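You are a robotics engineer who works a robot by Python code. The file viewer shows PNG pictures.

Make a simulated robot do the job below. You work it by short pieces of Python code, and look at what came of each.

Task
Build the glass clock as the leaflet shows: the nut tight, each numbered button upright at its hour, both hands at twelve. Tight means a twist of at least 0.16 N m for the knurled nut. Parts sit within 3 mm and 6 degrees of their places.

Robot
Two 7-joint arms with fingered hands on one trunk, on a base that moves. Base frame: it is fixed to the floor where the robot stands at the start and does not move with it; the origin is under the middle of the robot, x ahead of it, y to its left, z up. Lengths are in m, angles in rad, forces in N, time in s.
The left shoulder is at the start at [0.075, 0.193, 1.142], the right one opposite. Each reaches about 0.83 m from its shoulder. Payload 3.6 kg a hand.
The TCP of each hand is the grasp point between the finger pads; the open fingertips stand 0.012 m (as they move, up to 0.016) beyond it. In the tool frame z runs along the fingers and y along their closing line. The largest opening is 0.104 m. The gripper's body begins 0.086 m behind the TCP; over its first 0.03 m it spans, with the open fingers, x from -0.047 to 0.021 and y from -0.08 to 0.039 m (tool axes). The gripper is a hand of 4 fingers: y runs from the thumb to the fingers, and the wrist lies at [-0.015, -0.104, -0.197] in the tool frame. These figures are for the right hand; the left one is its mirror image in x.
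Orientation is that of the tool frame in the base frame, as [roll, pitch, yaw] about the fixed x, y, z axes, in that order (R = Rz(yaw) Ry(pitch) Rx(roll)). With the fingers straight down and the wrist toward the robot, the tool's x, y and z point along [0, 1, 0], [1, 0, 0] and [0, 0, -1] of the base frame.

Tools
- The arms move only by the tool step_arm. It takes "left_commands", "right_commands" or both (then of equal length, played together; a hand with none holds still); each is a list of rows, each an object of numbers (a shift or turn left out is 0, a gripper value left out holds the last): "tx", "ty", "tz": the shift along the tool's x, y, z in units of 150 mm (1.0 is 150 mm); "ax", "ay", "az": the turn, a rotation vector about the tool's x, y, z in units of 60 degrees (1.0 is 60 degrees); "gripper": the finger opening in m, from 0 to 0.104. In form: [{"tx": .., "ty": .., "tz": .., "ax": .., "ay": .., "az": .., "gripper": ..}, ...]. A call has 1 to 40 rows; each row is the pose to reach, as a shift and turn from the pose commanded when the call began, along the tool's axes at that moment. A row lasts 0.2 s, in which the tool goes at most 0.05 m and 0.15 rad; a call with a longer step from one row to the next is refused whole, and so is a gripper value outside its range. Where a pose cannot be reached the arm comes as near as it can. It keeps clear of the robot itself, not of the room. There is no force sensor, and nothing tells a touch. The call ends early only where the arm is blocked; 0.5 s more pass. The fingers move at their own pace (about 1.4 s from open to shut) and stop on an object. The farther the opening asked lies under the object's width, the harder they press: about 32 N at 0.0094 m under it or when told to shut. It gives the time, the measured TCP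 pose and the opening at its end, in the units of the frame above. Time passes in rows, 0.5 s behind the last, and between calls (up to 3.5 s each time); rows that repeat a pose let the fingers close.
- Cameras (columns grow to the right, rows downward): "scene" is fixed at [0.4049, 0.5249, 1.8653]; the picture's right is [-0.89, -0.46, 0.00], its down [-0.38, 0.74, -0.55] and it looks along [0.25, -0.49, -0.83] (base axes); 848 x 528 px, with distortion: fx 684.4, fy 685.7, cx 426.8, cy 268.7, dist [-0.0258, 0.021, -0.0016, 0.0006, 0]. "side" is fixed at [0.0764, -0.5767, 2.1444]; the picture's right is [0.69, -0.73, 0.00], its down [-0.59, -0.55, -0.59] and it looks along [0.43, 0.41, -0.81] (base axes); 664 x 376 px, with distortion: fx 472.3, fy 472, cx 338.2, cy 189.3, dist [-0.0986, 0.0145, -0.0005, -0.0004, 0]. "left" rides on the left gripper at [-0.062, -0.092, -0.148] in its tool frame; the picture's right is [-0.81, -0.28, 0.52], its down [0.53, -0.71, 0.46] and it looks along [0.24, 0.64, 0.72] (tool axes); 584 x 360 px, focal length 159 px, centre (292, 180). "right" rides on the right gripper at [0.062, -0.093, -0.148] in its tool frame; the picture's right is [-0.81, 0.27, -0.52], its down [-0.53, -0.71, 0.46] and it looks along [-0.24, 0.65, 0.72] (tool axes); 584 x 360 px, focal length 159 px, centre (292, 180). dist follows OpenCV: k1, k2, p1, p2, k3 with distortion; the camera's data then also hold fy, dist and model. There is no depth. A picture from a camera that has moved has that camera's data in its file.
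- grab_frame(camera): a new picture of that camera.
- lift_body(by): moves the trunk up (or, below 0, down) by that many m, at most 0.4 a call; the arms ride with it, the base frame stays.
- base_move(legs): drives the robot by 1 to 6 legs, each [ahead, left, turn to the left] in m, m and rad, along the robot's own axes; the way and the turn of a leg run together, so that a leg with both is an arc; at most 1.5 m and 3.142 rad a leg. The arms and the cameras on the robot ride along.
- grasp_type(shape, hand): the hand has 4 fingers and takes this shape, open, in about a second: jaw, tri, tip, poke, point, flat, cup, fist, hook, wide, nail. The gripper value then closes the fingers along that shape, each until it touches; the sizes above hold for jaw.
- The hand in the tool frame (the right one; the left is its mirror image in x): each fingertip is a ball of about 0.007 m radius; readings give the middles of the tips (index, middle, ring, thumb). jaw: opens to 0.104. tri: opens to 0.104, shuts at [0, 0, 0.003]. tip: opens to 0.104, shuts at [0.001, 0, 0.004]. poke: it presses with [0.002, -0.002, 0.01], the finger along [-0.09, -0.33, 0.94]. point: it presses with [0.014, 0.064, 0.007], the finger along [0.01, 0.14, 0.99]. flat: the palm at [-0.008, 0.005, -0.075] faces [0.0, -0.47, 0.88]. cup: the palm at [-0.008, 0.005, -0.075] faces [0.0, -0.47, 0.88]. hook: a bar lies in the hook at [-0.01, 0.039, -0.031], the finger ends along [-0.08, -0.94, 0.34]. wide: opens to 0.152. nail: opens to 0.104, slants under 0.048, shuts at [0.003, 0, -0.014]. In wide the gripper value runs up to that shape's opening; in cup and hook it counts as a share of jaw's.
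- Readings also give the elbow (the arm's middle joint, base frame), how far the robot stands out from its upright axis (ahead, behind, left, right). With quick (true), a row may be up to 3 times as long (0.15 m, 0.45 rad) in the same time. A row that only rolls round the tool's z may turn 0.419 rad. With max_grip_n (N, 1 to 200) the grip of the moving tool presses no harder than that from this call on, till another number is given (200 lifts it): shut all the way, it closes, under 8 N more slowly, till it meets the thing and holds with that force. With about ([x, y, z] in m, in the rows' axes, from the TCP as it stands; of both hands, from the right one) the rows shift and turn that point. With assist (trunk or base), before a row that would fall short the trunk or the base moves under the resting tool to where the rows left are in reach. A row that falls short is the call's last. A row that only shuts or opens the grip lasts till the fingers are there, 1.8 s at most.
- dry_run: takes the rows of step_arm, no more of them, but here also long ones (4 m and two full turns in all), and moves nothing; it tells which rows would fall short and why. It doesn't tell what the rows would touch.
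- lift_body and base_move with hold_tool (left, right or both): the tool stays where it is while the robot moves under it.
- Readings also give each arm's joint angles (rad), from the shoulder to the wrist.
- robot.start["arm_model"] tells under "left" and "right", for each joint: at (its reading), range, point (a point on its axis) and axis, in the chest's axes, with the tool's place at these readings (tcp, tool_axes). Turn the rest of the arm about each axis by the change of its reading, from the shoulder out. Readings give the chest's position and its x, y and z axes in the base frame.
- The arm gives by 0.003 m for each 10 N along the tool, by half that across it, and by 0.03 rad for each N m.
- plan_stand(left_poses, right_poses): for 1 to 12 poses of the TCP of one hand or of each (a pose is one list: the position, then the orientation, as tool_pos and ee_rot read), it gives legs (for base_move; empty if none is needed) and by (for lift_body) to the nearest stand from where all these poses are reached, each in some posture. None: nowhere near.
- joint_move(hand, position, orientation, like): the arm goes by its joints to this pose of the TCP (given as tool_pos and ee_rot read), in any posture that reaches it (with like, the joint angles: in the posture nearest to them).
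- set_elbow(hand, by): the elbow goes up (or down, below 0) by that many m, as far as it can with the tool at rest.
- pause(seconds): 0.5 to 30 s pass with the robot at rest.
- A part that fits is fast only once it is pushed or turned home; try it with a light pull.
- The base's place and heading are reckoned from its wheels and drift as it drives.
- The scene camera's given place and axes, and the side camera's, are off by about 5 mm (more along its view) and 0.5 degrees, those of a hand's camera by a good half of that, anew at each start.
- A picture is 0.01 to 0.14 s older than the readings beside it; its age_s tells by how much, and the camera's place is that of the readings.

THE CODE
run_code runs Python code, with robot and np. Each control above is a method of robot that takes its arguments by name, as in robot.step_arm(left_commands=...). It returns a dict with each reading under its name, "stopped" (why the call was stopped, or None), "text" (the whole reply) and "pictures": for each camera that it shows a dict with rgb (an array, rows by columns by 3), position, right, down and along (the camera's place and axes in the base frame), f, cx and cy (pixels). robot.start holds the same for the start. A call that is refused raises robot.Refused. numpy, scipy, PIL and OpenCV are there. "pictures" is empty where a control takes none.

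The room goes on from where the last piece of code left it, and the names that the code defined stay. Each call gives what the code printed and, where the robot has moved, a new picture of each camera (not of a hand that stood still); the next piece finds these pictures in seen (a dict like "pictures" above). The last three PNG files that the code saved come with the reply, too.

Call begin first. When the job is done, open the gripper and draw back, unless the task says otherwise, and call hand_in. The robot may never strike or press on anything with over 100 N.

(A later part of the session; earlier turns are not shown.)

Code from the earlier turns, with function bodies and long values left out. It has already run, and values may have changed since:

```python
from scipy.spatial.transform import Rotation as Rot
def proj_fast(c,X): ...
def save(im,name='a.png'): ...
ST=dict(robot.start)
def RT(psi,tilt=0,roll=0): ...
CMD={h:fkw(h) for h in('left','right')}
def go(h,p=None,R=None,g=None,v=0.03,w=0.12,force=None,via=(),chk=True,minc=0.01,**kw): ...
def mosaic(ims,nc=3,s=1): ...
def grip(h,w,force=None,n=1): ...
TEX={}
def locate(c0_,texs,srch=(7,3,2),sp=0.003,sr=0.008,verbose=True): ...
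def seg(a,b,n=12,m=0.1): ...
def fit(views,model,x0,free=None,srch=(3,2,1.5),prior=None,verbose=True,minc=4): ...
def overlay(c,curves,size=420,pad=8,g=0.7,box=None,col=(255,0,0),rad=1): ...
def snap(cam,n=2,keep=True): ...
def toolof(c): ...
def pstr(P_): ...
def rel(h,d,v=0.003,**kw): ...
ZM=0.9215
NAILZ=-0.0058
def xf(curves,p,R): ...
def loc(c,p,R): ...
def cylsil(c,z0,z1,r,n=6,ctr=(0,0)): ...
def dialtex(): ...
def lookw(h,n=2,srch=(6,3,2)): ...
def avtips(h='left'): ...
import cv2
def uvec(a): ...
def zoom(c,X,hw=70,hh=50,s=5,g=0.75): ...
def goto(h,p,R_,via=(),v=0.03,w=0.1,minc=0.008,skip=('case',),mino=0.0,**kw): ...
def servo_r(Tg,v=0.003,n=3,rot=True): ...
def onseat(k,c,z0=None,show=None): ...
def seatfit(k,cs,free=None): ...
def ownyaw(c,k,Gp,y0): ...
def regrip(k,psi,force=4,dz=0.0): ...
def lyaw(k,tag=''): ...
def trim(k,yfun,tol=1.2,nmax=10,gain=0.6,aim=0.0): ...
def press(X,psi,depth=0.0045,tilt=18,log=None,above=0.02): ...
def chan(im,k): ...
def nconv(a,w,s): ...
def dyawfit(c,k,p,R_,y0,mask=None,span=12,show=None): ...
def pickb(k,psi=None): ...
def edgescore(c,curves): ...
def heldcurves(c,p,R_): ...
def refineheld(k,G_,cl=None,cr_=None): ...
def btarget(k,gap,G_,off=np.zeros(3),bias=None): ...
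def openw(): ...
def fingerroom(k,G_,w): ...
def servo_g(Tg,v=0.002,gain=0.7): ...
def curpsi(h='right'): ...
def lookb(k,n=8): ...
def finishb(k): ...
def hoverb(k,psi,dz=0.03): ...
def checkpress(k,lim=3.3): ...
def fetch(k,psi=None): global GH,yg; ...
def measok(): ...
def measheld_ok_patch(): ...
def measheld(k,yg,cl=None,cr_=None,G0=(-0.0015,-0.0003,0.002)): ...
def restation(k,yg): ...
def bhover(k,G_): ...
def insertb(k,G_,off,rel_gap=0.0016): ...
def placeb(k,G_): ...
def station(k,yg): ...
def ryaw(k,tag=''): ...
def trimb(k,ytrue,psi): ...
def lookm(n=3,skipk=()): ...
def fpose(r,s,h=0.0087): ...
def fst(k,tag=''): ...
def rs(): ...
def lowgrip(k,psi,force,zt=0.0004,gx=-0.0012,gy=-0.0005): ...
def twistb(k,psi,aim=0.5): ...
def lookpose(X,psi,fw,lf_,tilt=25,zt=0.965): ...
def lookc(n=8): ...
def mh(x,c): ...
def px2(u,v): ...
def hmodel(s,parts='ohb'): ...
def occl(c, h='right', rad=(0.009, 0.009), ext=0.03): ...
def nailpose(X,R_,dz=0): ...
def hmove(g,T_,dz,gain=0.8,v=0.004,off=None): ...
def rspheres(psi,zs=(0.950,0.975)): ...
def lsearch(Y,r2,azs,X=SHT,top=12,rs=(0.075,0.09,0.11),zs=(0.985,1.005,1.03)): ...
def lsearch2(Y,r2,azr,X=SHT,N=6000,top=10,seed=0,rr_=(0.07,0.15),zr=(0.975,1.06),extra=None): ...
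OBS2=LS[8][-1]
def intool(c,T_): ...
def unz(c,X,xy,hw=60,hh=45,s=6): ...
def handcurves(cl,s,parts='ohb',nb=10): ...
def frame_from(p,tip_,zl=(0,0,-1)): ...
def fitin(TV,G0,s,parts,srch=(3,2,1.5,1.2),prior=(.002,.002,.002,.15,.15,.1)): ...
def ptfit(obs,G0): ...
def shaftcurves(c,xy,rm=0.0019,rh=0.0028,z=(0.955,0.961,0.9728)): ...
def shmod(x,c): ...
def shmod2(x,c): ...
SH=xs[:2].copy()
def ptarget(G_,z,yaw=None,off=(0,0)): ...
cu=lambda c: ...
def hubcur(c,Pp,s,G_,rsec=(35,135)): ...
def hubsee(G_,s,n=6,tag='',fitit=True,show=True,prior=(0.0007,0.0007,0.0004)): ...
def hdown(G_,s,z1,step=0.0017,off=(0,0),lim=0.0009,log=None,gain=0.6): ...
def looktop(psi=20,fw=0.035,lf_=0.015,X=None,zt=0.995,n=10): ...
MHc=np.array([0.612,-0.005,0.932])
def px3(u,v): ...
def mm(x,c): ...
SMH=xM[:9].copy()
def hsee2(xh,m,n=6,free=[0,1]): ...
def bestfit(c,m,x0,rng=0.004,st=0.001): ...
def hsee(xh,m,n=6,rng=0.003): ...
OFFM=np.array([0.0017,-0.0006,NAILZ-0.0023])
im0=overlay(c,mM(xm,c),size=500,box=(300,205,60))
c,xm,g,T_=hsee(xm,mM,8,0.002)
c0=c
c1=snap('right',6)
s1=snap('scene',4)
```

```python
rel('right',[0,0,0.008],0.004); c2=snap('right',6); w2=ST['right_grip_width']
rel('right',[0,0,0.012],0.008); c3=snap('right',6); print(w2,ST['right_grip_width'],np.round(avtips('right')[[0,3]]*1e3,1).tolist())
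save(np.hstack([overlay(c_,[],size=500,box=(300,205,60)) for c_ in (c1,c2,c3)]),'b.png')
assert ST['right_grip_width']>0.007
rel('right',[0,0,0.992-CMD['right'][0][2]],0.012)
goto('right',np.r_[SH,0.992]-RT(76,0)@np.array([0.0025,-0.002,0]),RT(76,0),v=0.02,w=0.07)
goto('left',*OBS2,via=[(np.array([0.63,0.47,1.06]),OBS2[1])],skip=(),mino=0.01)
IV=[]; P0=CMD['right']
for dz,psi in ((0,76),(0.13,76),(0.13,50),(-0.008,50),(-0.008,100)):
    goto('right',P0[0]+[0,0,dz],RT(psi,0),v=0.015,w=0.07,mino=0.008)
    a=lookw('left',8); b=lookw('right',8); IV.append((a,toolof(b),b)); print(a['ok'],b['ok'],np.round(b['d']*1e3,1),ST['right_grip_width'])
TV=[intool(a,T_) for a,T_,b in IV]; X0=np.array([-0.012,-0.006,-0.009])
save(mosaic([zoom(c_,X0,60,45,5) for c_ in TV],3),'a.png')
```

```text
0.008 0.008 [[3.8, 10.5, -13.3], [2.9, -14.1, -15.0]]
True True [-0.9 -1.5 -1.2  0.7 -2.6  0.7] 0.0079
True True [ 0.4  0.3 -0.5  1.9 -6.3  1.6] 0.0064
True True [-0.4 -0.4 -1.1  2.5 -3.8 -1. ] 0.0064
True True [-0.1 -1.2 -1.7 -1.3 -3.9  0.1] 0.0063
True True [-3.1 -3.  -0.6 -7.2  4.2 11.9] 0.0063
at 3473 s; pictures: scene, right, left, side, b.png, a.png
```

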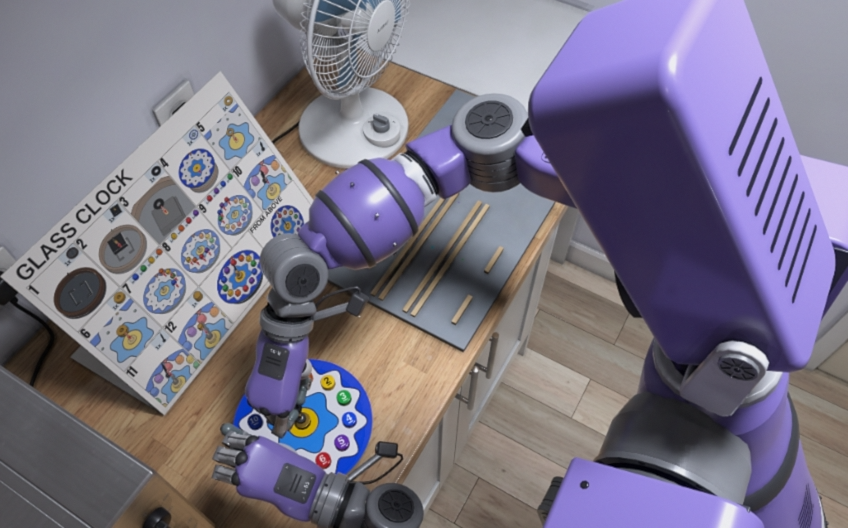

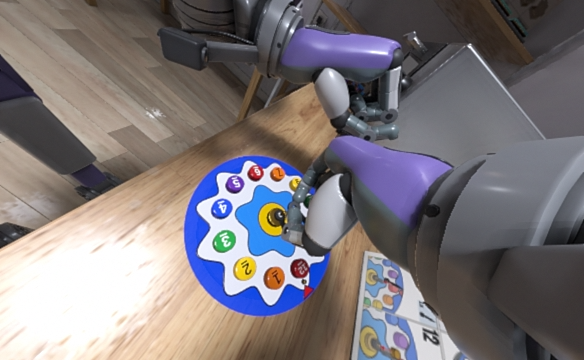

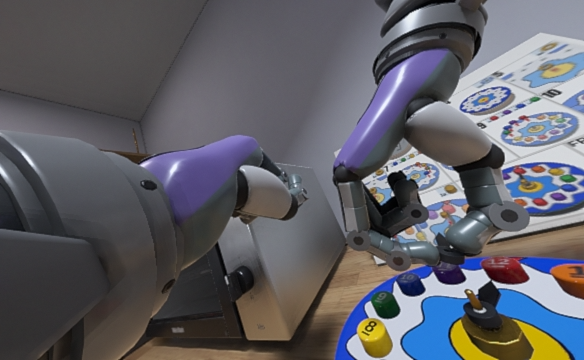

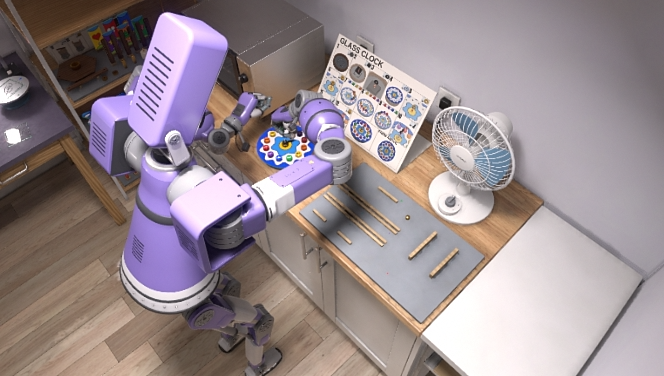

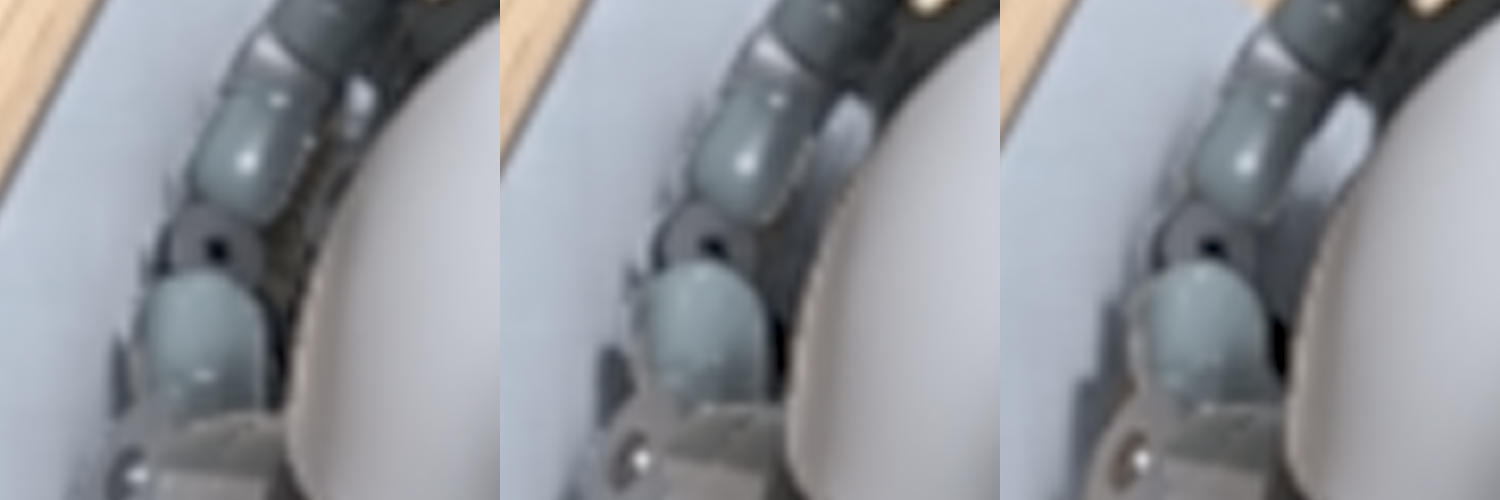

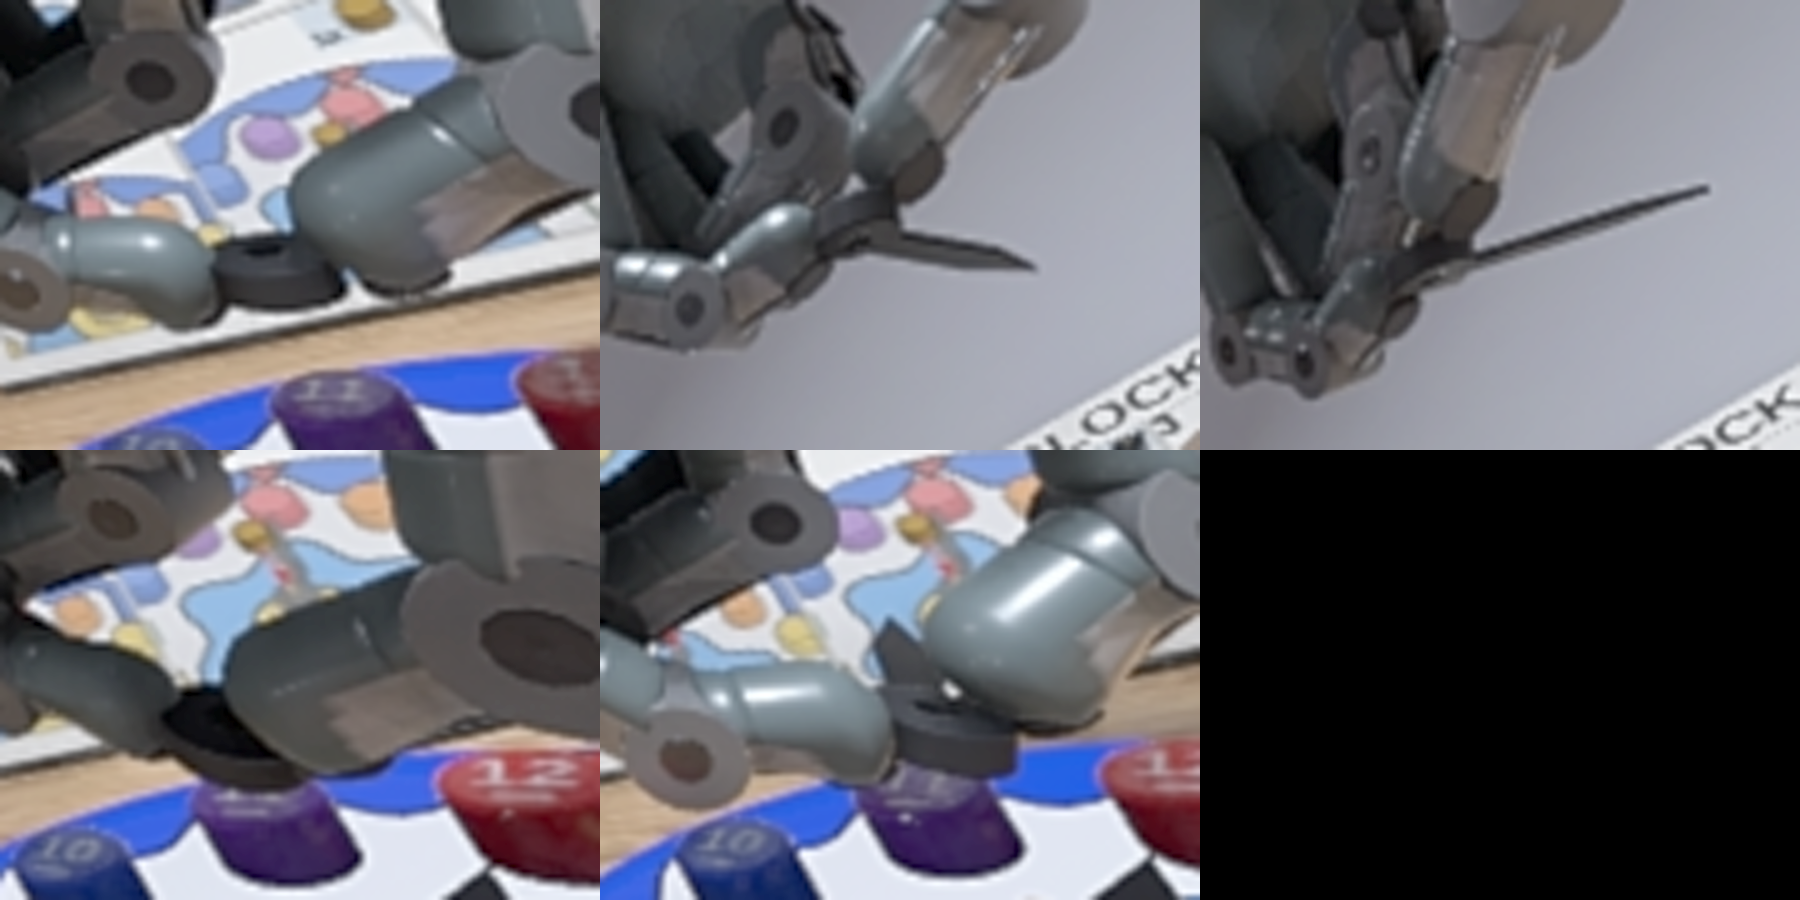

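```python
uz=lambda i,xy:unz(TV[i],X0,xy,60,45,5)
tp_=(SMH[7],0,0.0005)
obs=[(TV[1],tp_,uz(1,(437,268))),(TV[2],tp_,uz(2,(511,188))),(TV[4],tp_,uz(4,(290,167))),(TV[1],(0,0,0),uz(1,(258,241))),(TV[4],(0,0,SMH[2]),uz(4,(345,256))),(TV[2],(0,0,0),uz(2,(233,277)))]
G0=(np.array([0.002,-0.002,-0.006]),frame_from(np.zeros(3),np.array([-0.95,-0.3,0.05]),(0,-0.3,-1))[1])
G1=ptfit(obs,G0); print(G1[0]*1e3)
GM,im=fitin(TV[1:5],G1,SMH,['ohb','ob','oh','oh'],srch=(2,1.5,1.2)); save(im,'a.png')
```

```text
[-0.  -0.2  0.7 -1.  -1.1  1.3 -0.4 -0.7 -0.6  1.6  0.  -1.3 -0.4 -0.1  0. ]
[ 1.2079 -1.335  -5.8543]
in tool [ 0.32 -1.37 -5.46] axis tilt x,y (deg) [-5.7 25.5] blade az -160.5 sd [ 0.11  0.07  0.06 13.41  8.16  6.46] res 0.31
at 3473 s; pictures: a.png
```

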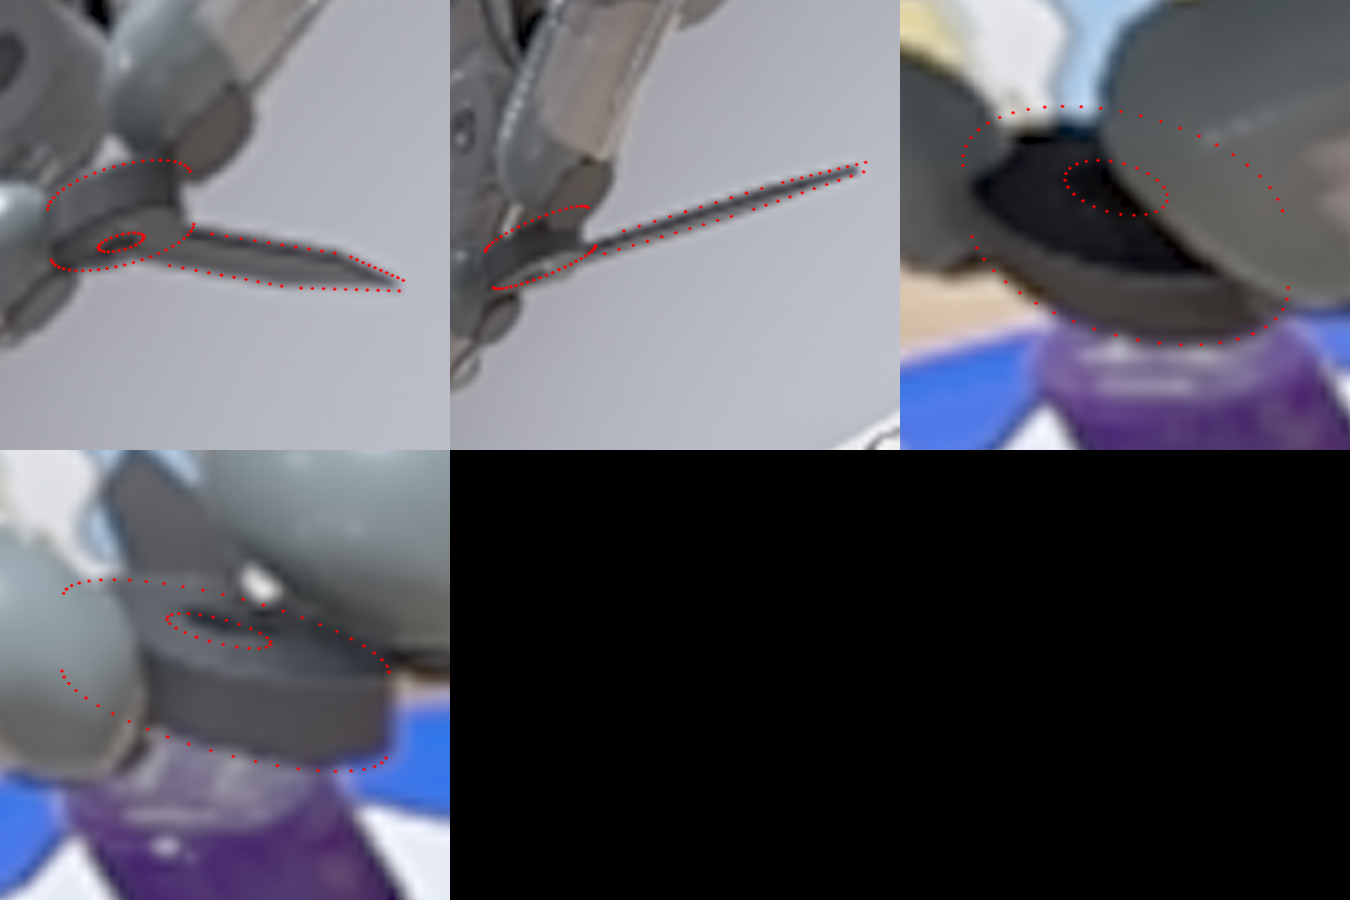

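```python
R_=RT(76,0); XM2=np.array([0.762,0.005,ZM])
rel('right',[0,0,0.006],0.004)
goto('right',*nailpose(XM2,R_,0.02),via=[(np.array([0.73,0.15,0.992]),R_),(np.array([0.762,0.02,0.975]),R_)],v=0.015,w=0.07,skip=('case','mat'))
print(ST['right_grip_width'],ST['right_joint angles'])
go('right',*nailpose(XM2,R_,0.005),v=0.004,chk=False); ims=[]
for i in range(5):
    c=snap('right',4); z=toolof(c)[0][2]; print(round(CMD['right'][0][2],4),round(z,4),ST['right_grip_width']); ims.append(overlay(c,[],size=400,box=(300,208,64)))
    if z<0.9170: break
    rel('right',[0,0,-0.0015],0.0015)
save(mosaic(ims,3),'a.png')
```

```text
0.0063 [1.637, 0.834, -1.754, 1.429, 2.059, -0.808, -1.023]
0.9207 0.9227 0.0063
0.9192 0.9216 0.0063
0.9177 0.9198 0.0063
0.9162 0.9188 0.0064
0.9147 0.9185 0.0066
at 3482 s; pictures: scene, right, side, a.png
```

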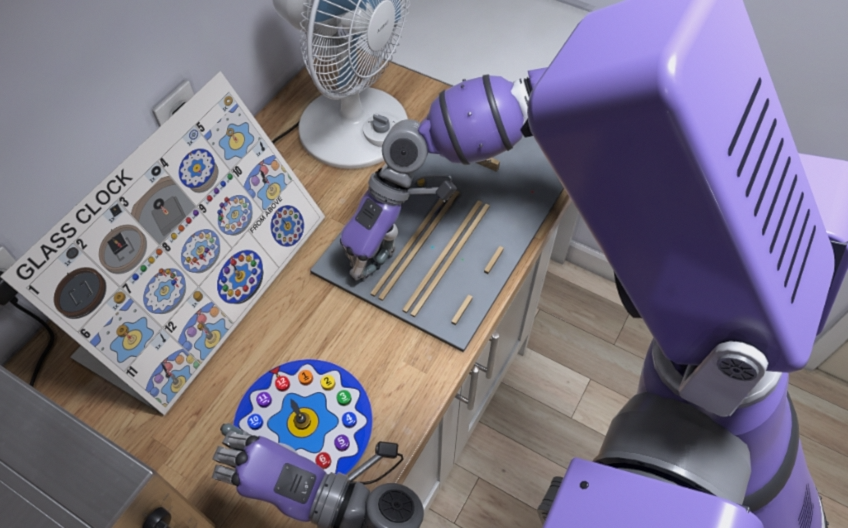

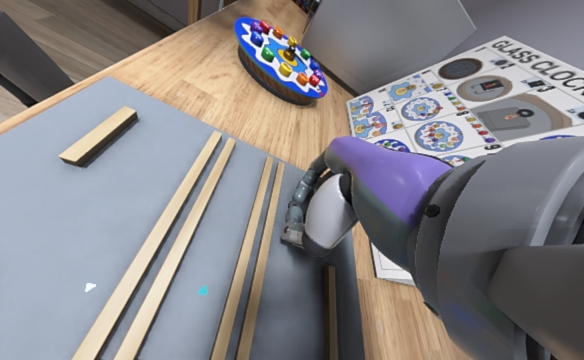

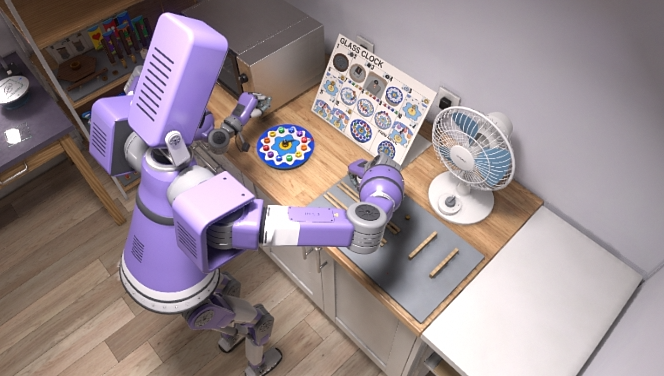

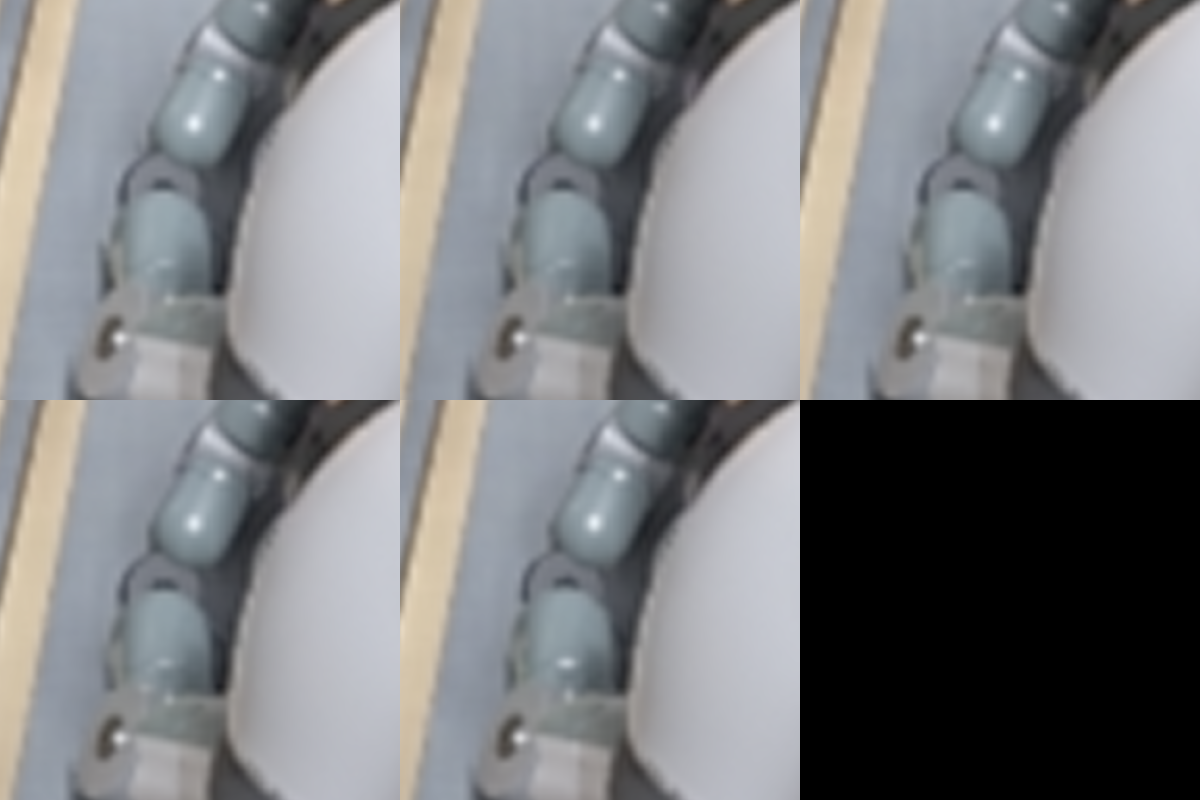

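```python
rel('right',[0,0,0.0017],0.0015)
grip('right',0.024,force=5,n=7); rel('right',[0,0,0.002],0.002)
T_=toolof(snap('right',1)); x0=np.r_[(T_[0]+T_[1]@np.array([0.001,-0.002,0]))[:2],ZM,-0.033]
mM=hmodel(SMH,'oh'); c,xm,g,T_=hsee(x0,mM,10,0.005); s1=snap('scene',4)
save(np.hstack([overlay(c,mM(xm,c),size=500,box=(300,205,60)),overlay(c,[],size=500,box=(300,205,60)),cv2.resize(zoom(s1,XM2+[0.02,-0.01,0],35,35,8),(500,500))]),'a.png')
```

```text
in tool [ 0.65 -1.56 -2.79] [0.7646 0.0047] res 0.11 57 z 0.9187
at 3486 s; pictures: scene, right, side, a.png
```

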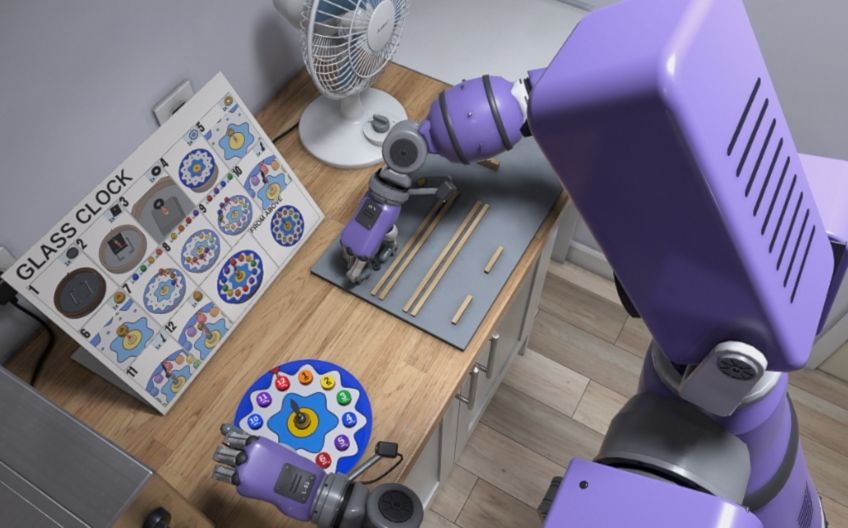

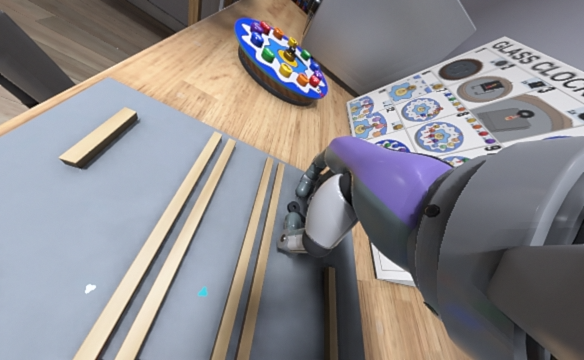

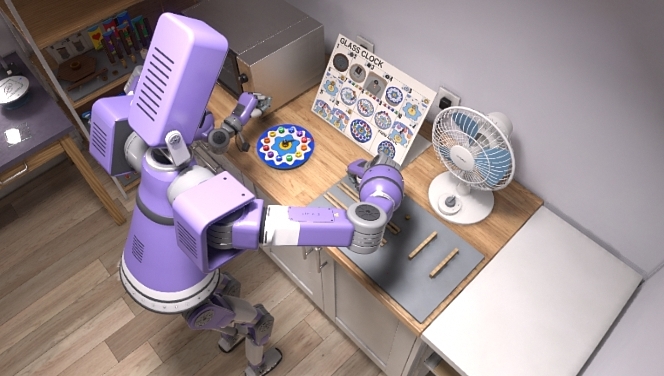

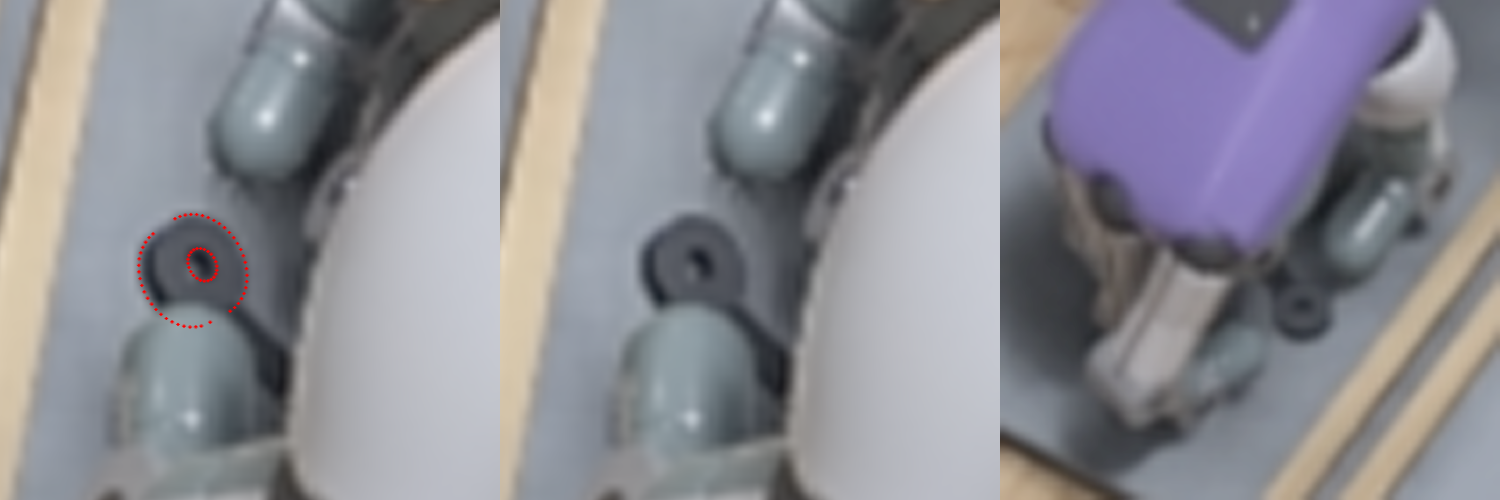

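```python
OFFN=np.array([0.0025,-0.0004,NAILZ])
hmove(g,T_,0.002,0.8,0.0015); c,xm,g,T_=hsee(xm,mM,6,0.002)
hmove(g,T_,0.0008,0.6,0.001); c,xm,g,T_=hsee(xm,mM,6,0.002)
zs=[T_[0][2]]
for i in range(5):
    rel('right',[0,0,-0.001],0.001); c,xm,g,T_=hsee(xm,mM,4,0.001); zs.append(T_[0][2]); print(round(CMD['right'][0][2],4))
    if zs[-2]-zs[-1]<0.0004 and zs[-1]<0.9168: break
save(np.hstack([overlay(c,mM(xm,c),size=500,box=(300,205,60)),overlay(c,[],size=500,box=(300,205,60))]),'a.png')
```

```text
in tool [ 1.36 -1.55 -3.89] [0.7648 0.0035] res 0.16 58 z 0.9176
in tool [ 2.69 -0.63 -5.64] [0.7646 0.004 ] res 0.17 61 z 0.9158
in tool [ 2.64 -0.58 -5.76] [0.7646 0.004 ] res 0.21 64 z 0.9157
0.9138
at 3488 s; pictures: scene, side, a.png
```

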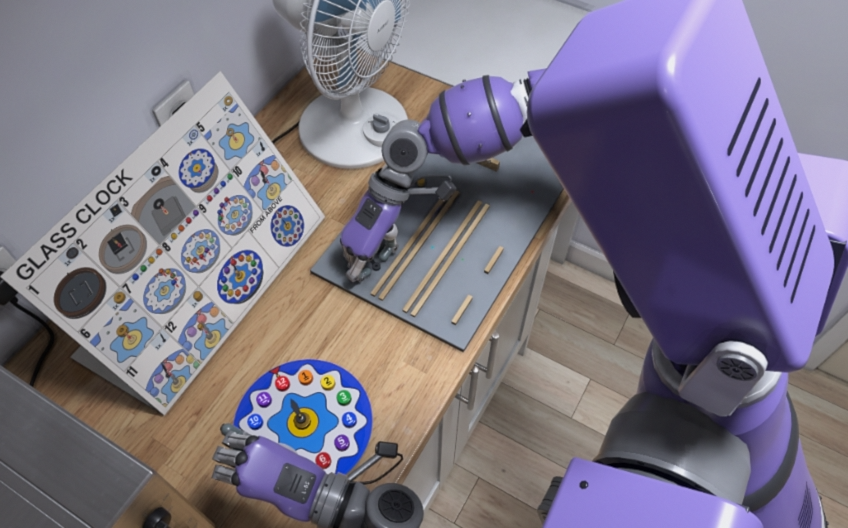

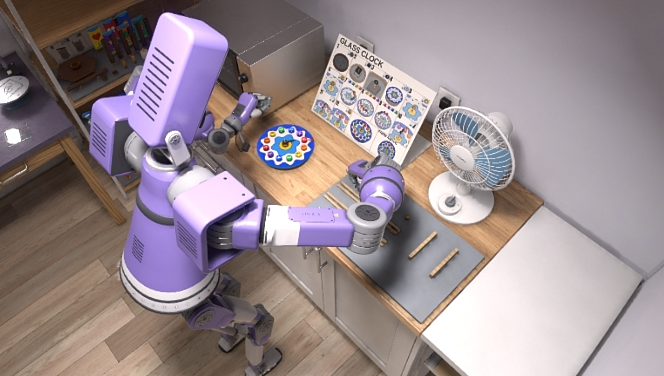

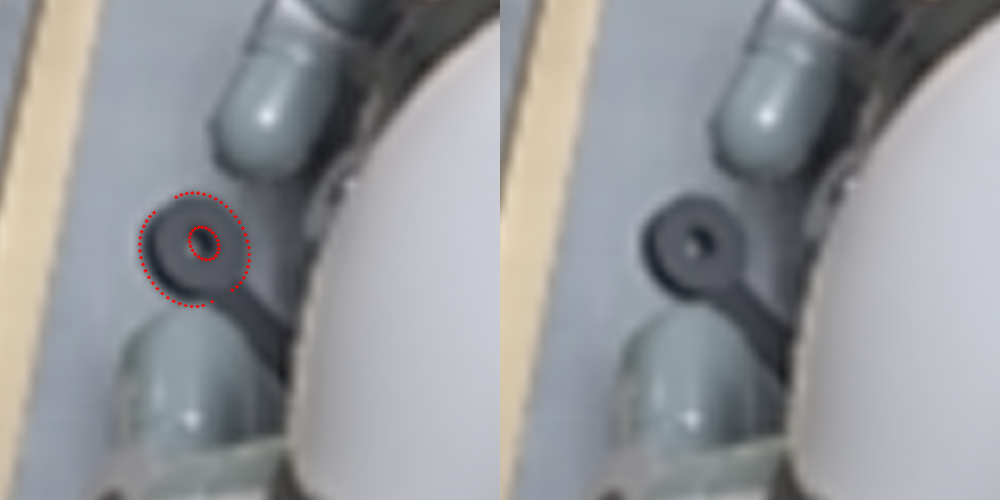

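```python
rel('right',[0,0,-0.0004],0.001)
c0=snap('right',4); grip('right',0.0,force=5,n=3); print(ST['right_grip_width'],np.round(avtips('right')[[0,3]]*1e3,1).tolist())
c1=snap('right',6); rel('right',[0,0,0.008],0.004); c2=snap('right',6); print(ST['right_grip_width'])
rel('right',[0,0,0.008],0.008); robot.pause(seconds=3); rel('right',[0,0,0.002],0.008); c3=snap('right',6); print(ST['right_grip_width'],np.round(avtips('right')[[0,3]]*1e3,1).tolist())
save(np.hstack([overlay(c_,[],size=420,box=(300,208,56),g=0.6) for c_ in (c0,c1,c2,c3)]),'a.png')
```

```text
0.0092 [[2.8, 9.5, -13.5], [2.4, -14.1, -15.0]]
0.0066
0.0071 [[4.2, 8.7, -14.1], [2.6, -14.4, -15.5]]
at 3494 s; pictures: scene, right, side, a.png
```

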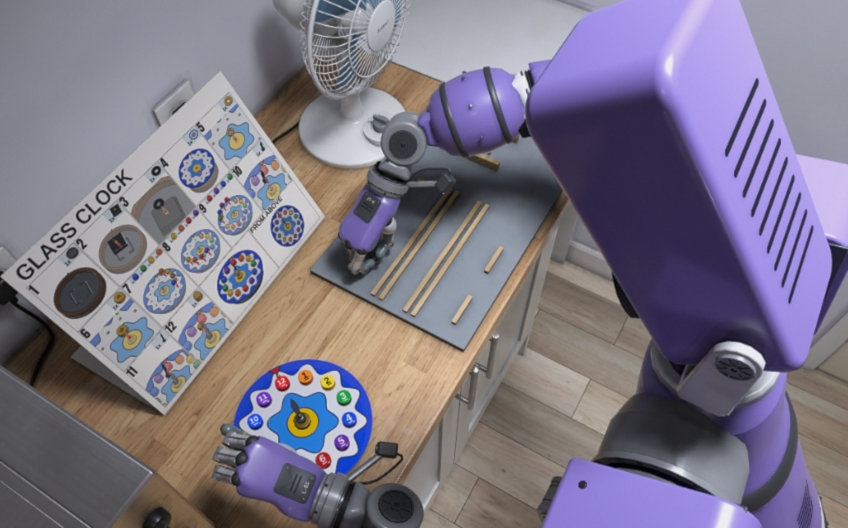

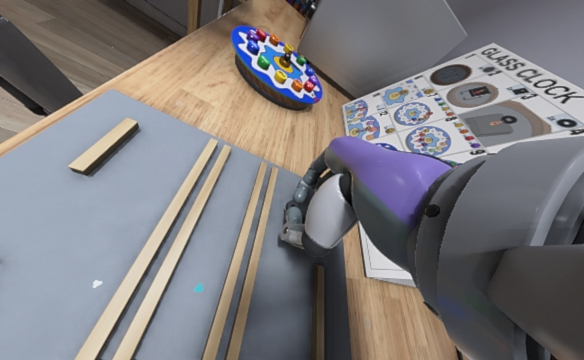

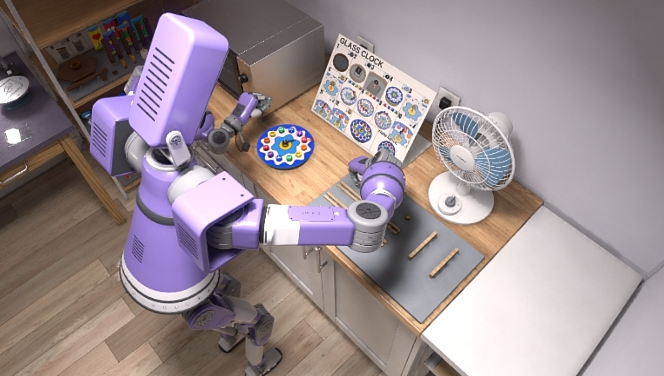

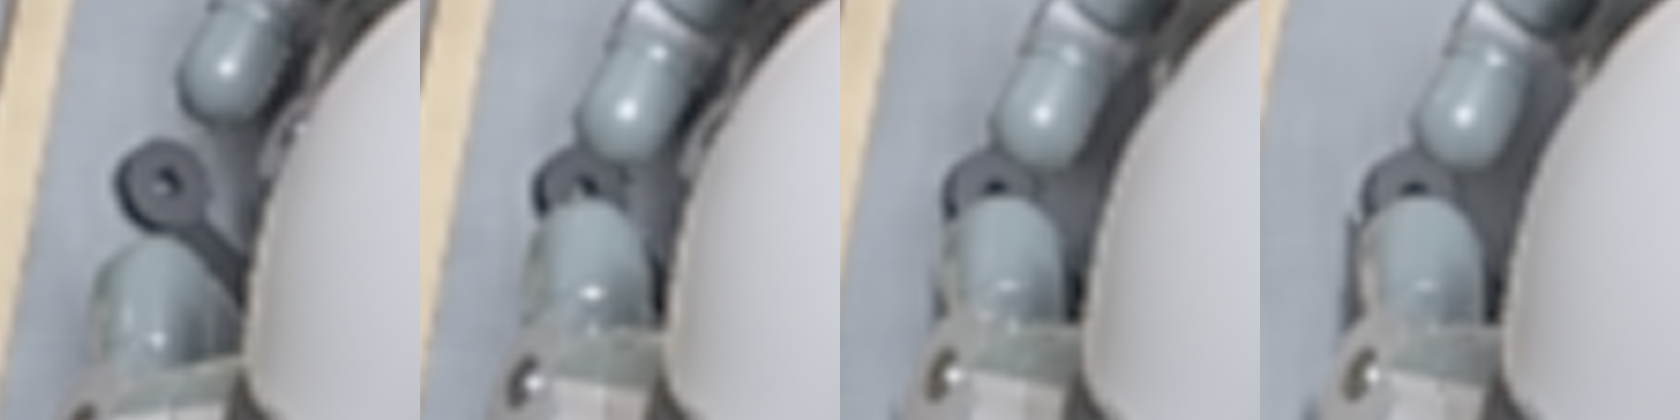

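```python
rel('right',[0,0,0.992-CMD['right'][0][2]],0.012); print(ST['right_grip_width'])
goto('right',np.r_[SH,0.992]-RT(76,0)@np.array([0.0025,-0.002,0]),RT(76,0),v=0.015,w=0.07,mino=0.008)
IV=[]; P0=CMD['right']
for dz,psi in ((0.11,76),(0.11,55),(-0.005,98),(-0.008,76)):
    goto('right',P0[0]+[0,0,dz],RT(psi,0),v=0.012,w=0.06,mino=0.008)
    a=lookw('left',8); b=lookw('right',8); IV.append((a,toolof(b),b)); print(a['ok'],b['ok'],np.round(b['d']*1e3,1),ST['right_grip_width'])
TV=[intool(a,T_) for a,T_,b in IV]; X0=np.array([-0.012,-0.006,-0.009])
save(mosaic([zoom(c_,X0,60,45,6) for c_ in TV],2),'a.png')
```

```text
0.0071
True True [ 0.7 -0.9 -1.1  2.3 -4.   0.7] 0.0071
True True [ 0.3 -0.7 -0.6  1.4 -5.3  0.2] 0.0066
True True [-1.1 -2.6 -0.8 -3.9  0.2  8.4] 0.0064
True True [-0.7 -0.8 -1.3  3.  -7.  -1.9] 0.0064
at 3510 s; pictures: scene, right, side, a.png
```

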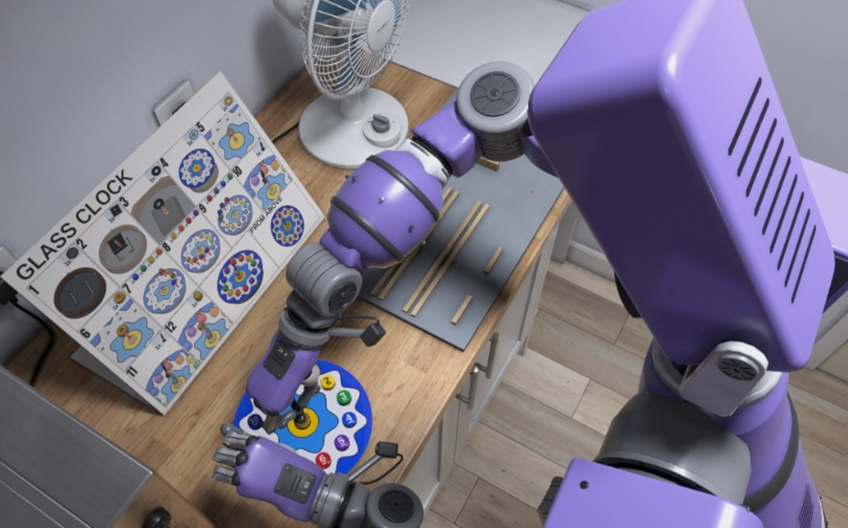

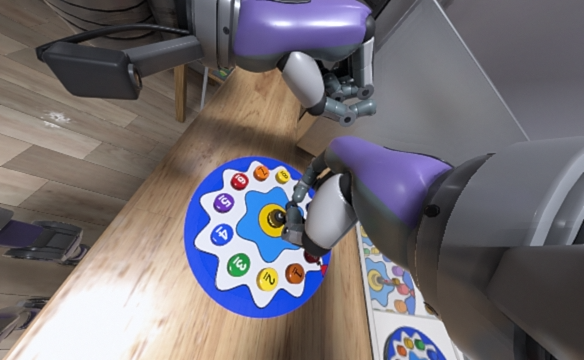

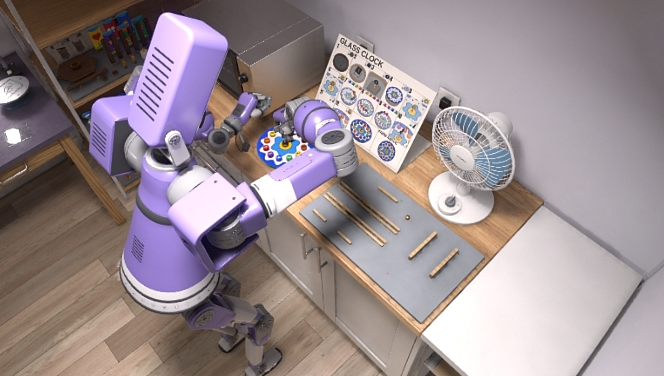

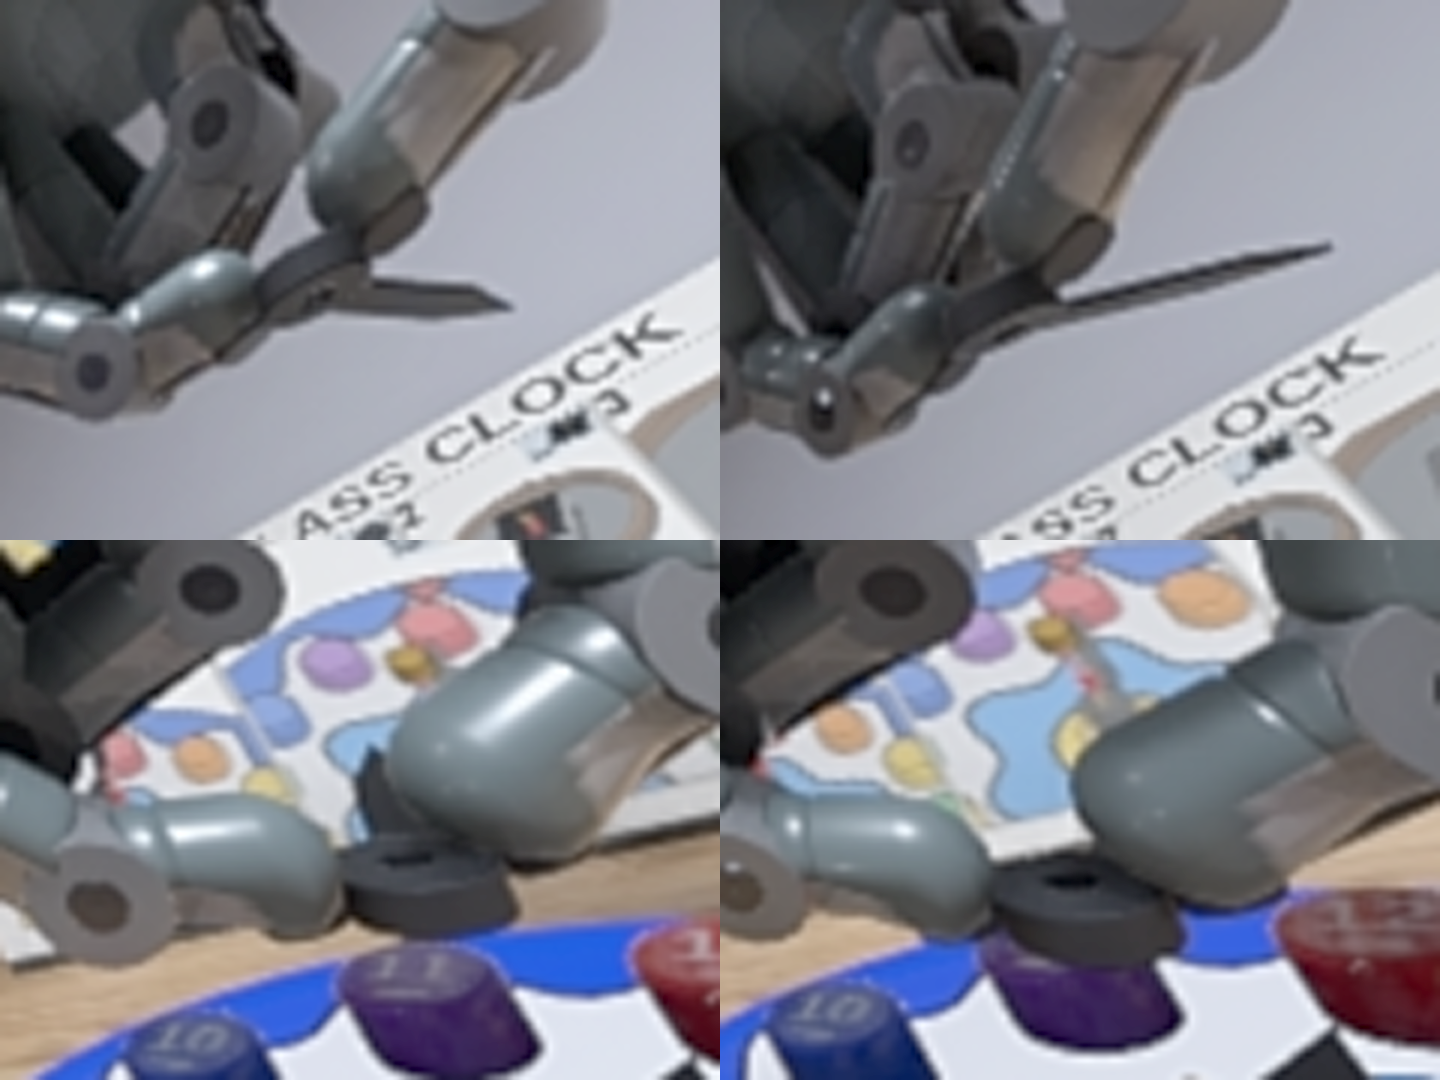

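```python
uz=lambda i,xy:unz(TV[i],X0,xy,60,45,6)
obs=[(TV[0],tp_,uz(0,(516,308))),(TV[1],tp_,uz(1,(614,245))),(TV[2],tp_,uz(2,(373,203))),(TV[0],(0,0,0),uz(0,(322,295))),(TV[2],(0,0,SMH[2]),uz(2,(413,318))),(TV[3],(0,0,SMH[2]),uz(3,(354,338)))]
G1=ptfit(obs,G0); print(G1[0]*1e3)
GM,im=fitin(TV,G1,SMH,['ohb','ob','oh','oh'],srch=(2,1.5,1.2)); save(im,'a.png')
```

```text
[ 1.3 -0.2 -0.6 -1.8 -1.4  2.3 -0.2 -0.4 -0.5  0.5  0.5 -0.1 -0.  -0.   0. ]
[ 1.742  -2.61   -4.2506]
in tool [ 1.84 -2.32 -3.81] axis tilt x,y (deg) [-0.7 12.9] blade az -161.5 sd [ 0.1   0.07  0.05 11.99  6.01  5.99] res 0.3
at 3510 s; pictures: a.png
```

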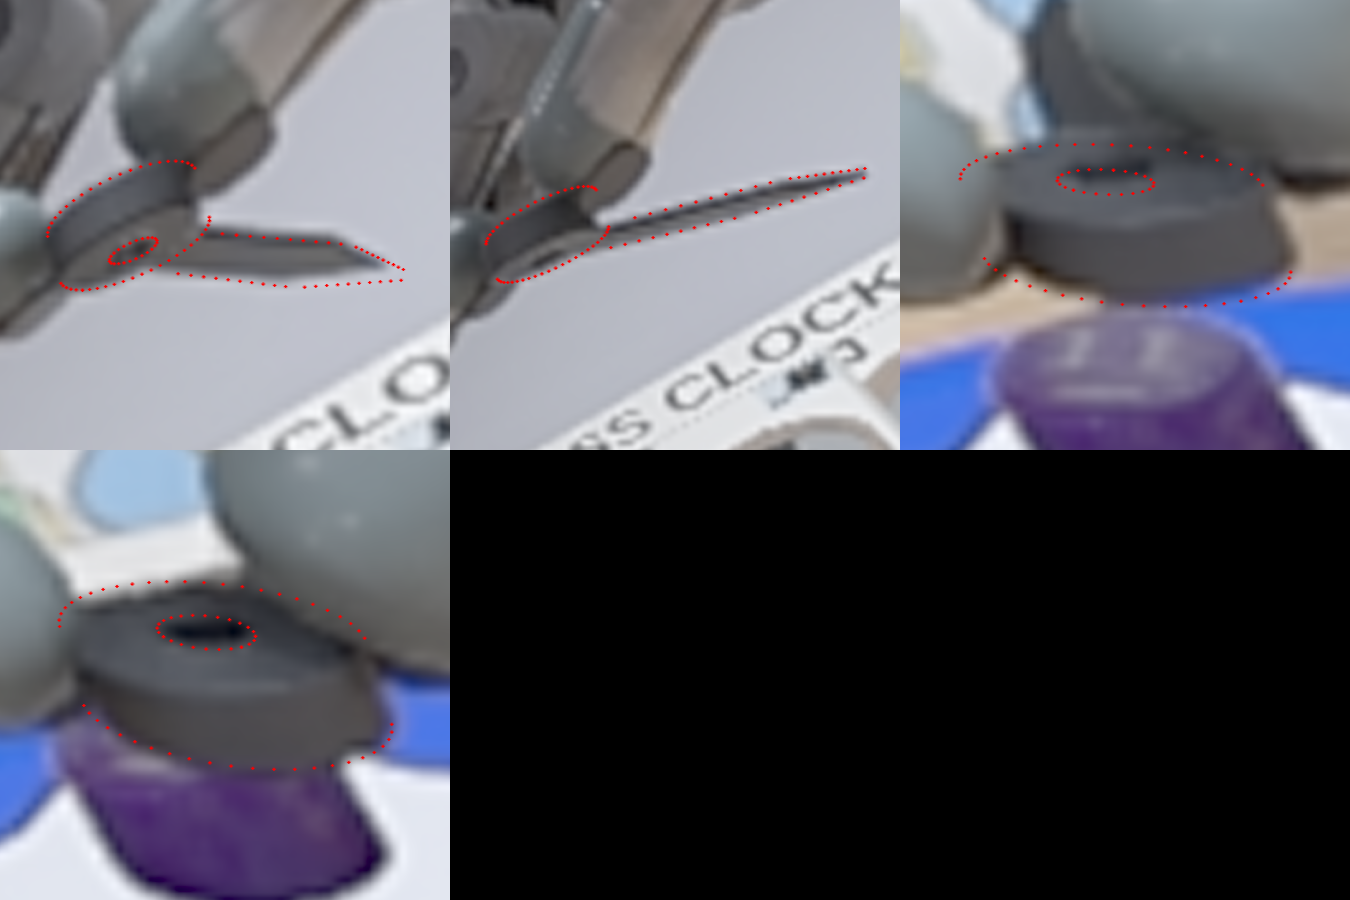

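```python
def fitin2(TV,G0,s,parts,srch=(3,2,1.5,1.2),prior=(.002,.002,.002,.15,.15,.1),sv=0.0006):
    for i,c in enumerate(TV): c['idx']=i
    def get(x): return G0[0]+x[:3],Rot.from_rotvec(x[3:6]).as_matrix()@G0[1]
    def m(x,c):
        p,R=get(x); p=p+x[6+3*c['idx']:9+3*c['idx']]; return xf(handcurves(loc(c,p,R),s,parts[c['idx']]),p,R)
    x=fit(TV,m,np.zeros(6+3*len(TV)),srch=srch,prior=list(prior)+[sv]*(3*len(TV)),verbose=False); G_=get(x)
    zl=-G_[1][:,2]; print('in tool',np.round(G_[0]*1e3,2),'axis tilt x,y (deg)',np.round(np.degrees(zl[:2]),1),'blade az',round(np.degrees(np.arctan2(G_[1][1,0],G_[1][0,0])),1),'sd',np.round(fit.sd[:6]*1e3,2),'res',round(fit.res,2),'shifts',np.round(x[6:].reshape(-1,3)*1e3,1).tolist())
    return G_,mosaic([overlay(c,m(x,c),size=450,pad=6,g=0.8) for c in TV],4)
GM,im=fitin2(TV,GM,SMH,['ohb','ob','oh','oh']); save(im,'b.png')
Tg=ptarget(GM,0.985); print(pstr(Tg))
goto('right',*Tg,v=0.006,w=0.04,mino=0.008)
servo_r(ptarget(GM,0.980),v=0.003)
Pp,x,dg=hubsee(GM,SMH,10); print(dg*1e3); a,b=hubsee.v; Pq=(Pp[0]+x,Pp[1]); s1=locate(snap('scene',10),[dialtex(),TEX['leaf'],TEX['counter']],verbose=False) if False else snap('scene',10)
cu=lambda c:xf(handcurves(loc(c,*Pq),SMH,'ohs'),*Pq)+cylsil(c,0.9635,0.970,0.00175,8,ctr=SH)+[seg(Pq[0]+0.0018*s_*uvec(83),Pq[0]+0.0018*s_*uvec(83)+0.011*Pq[1][:,2],12,0) for s_ in (-1,1)]
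save(np.hstack([overlay(a,cu(a),size=650,pad=12),overlay(b,cu(b),size=650,pad=12),overlay(s1,xf(handcurves(loc(s1,*Pq),SMH,'ob'),*Pq),size=650,pad=12)]),'a.png')
```

```text
in tool [ 2.14 -2.18 -3.82] axis tilt x,y (deg) [-1.4 11.7] blade az -162.2 sd [0.48 0.32 0.32 9.57 5.14 5.59] res 0.22 shifts [[-0.0, -0.2, 0.1], [0.1, 0.5, 0.2], [-0.0, -0.2, -0.4], [0.0, 0.0, 0.1]]
[0.7169 0.2922 0.9808] yaw 166.73 tilt [ -4.02 -11.11]
 by hand: xy [0.22 0.61] z 0.9799 yaw -0.1 | seen: xy [-0.3   0.67] z 0.9801 res 0.37 w 0.0064
[ 0.5165 -0.1161 -0.2372]
at 3512 s; pictures: scene, right, side, b.png, a.png
```

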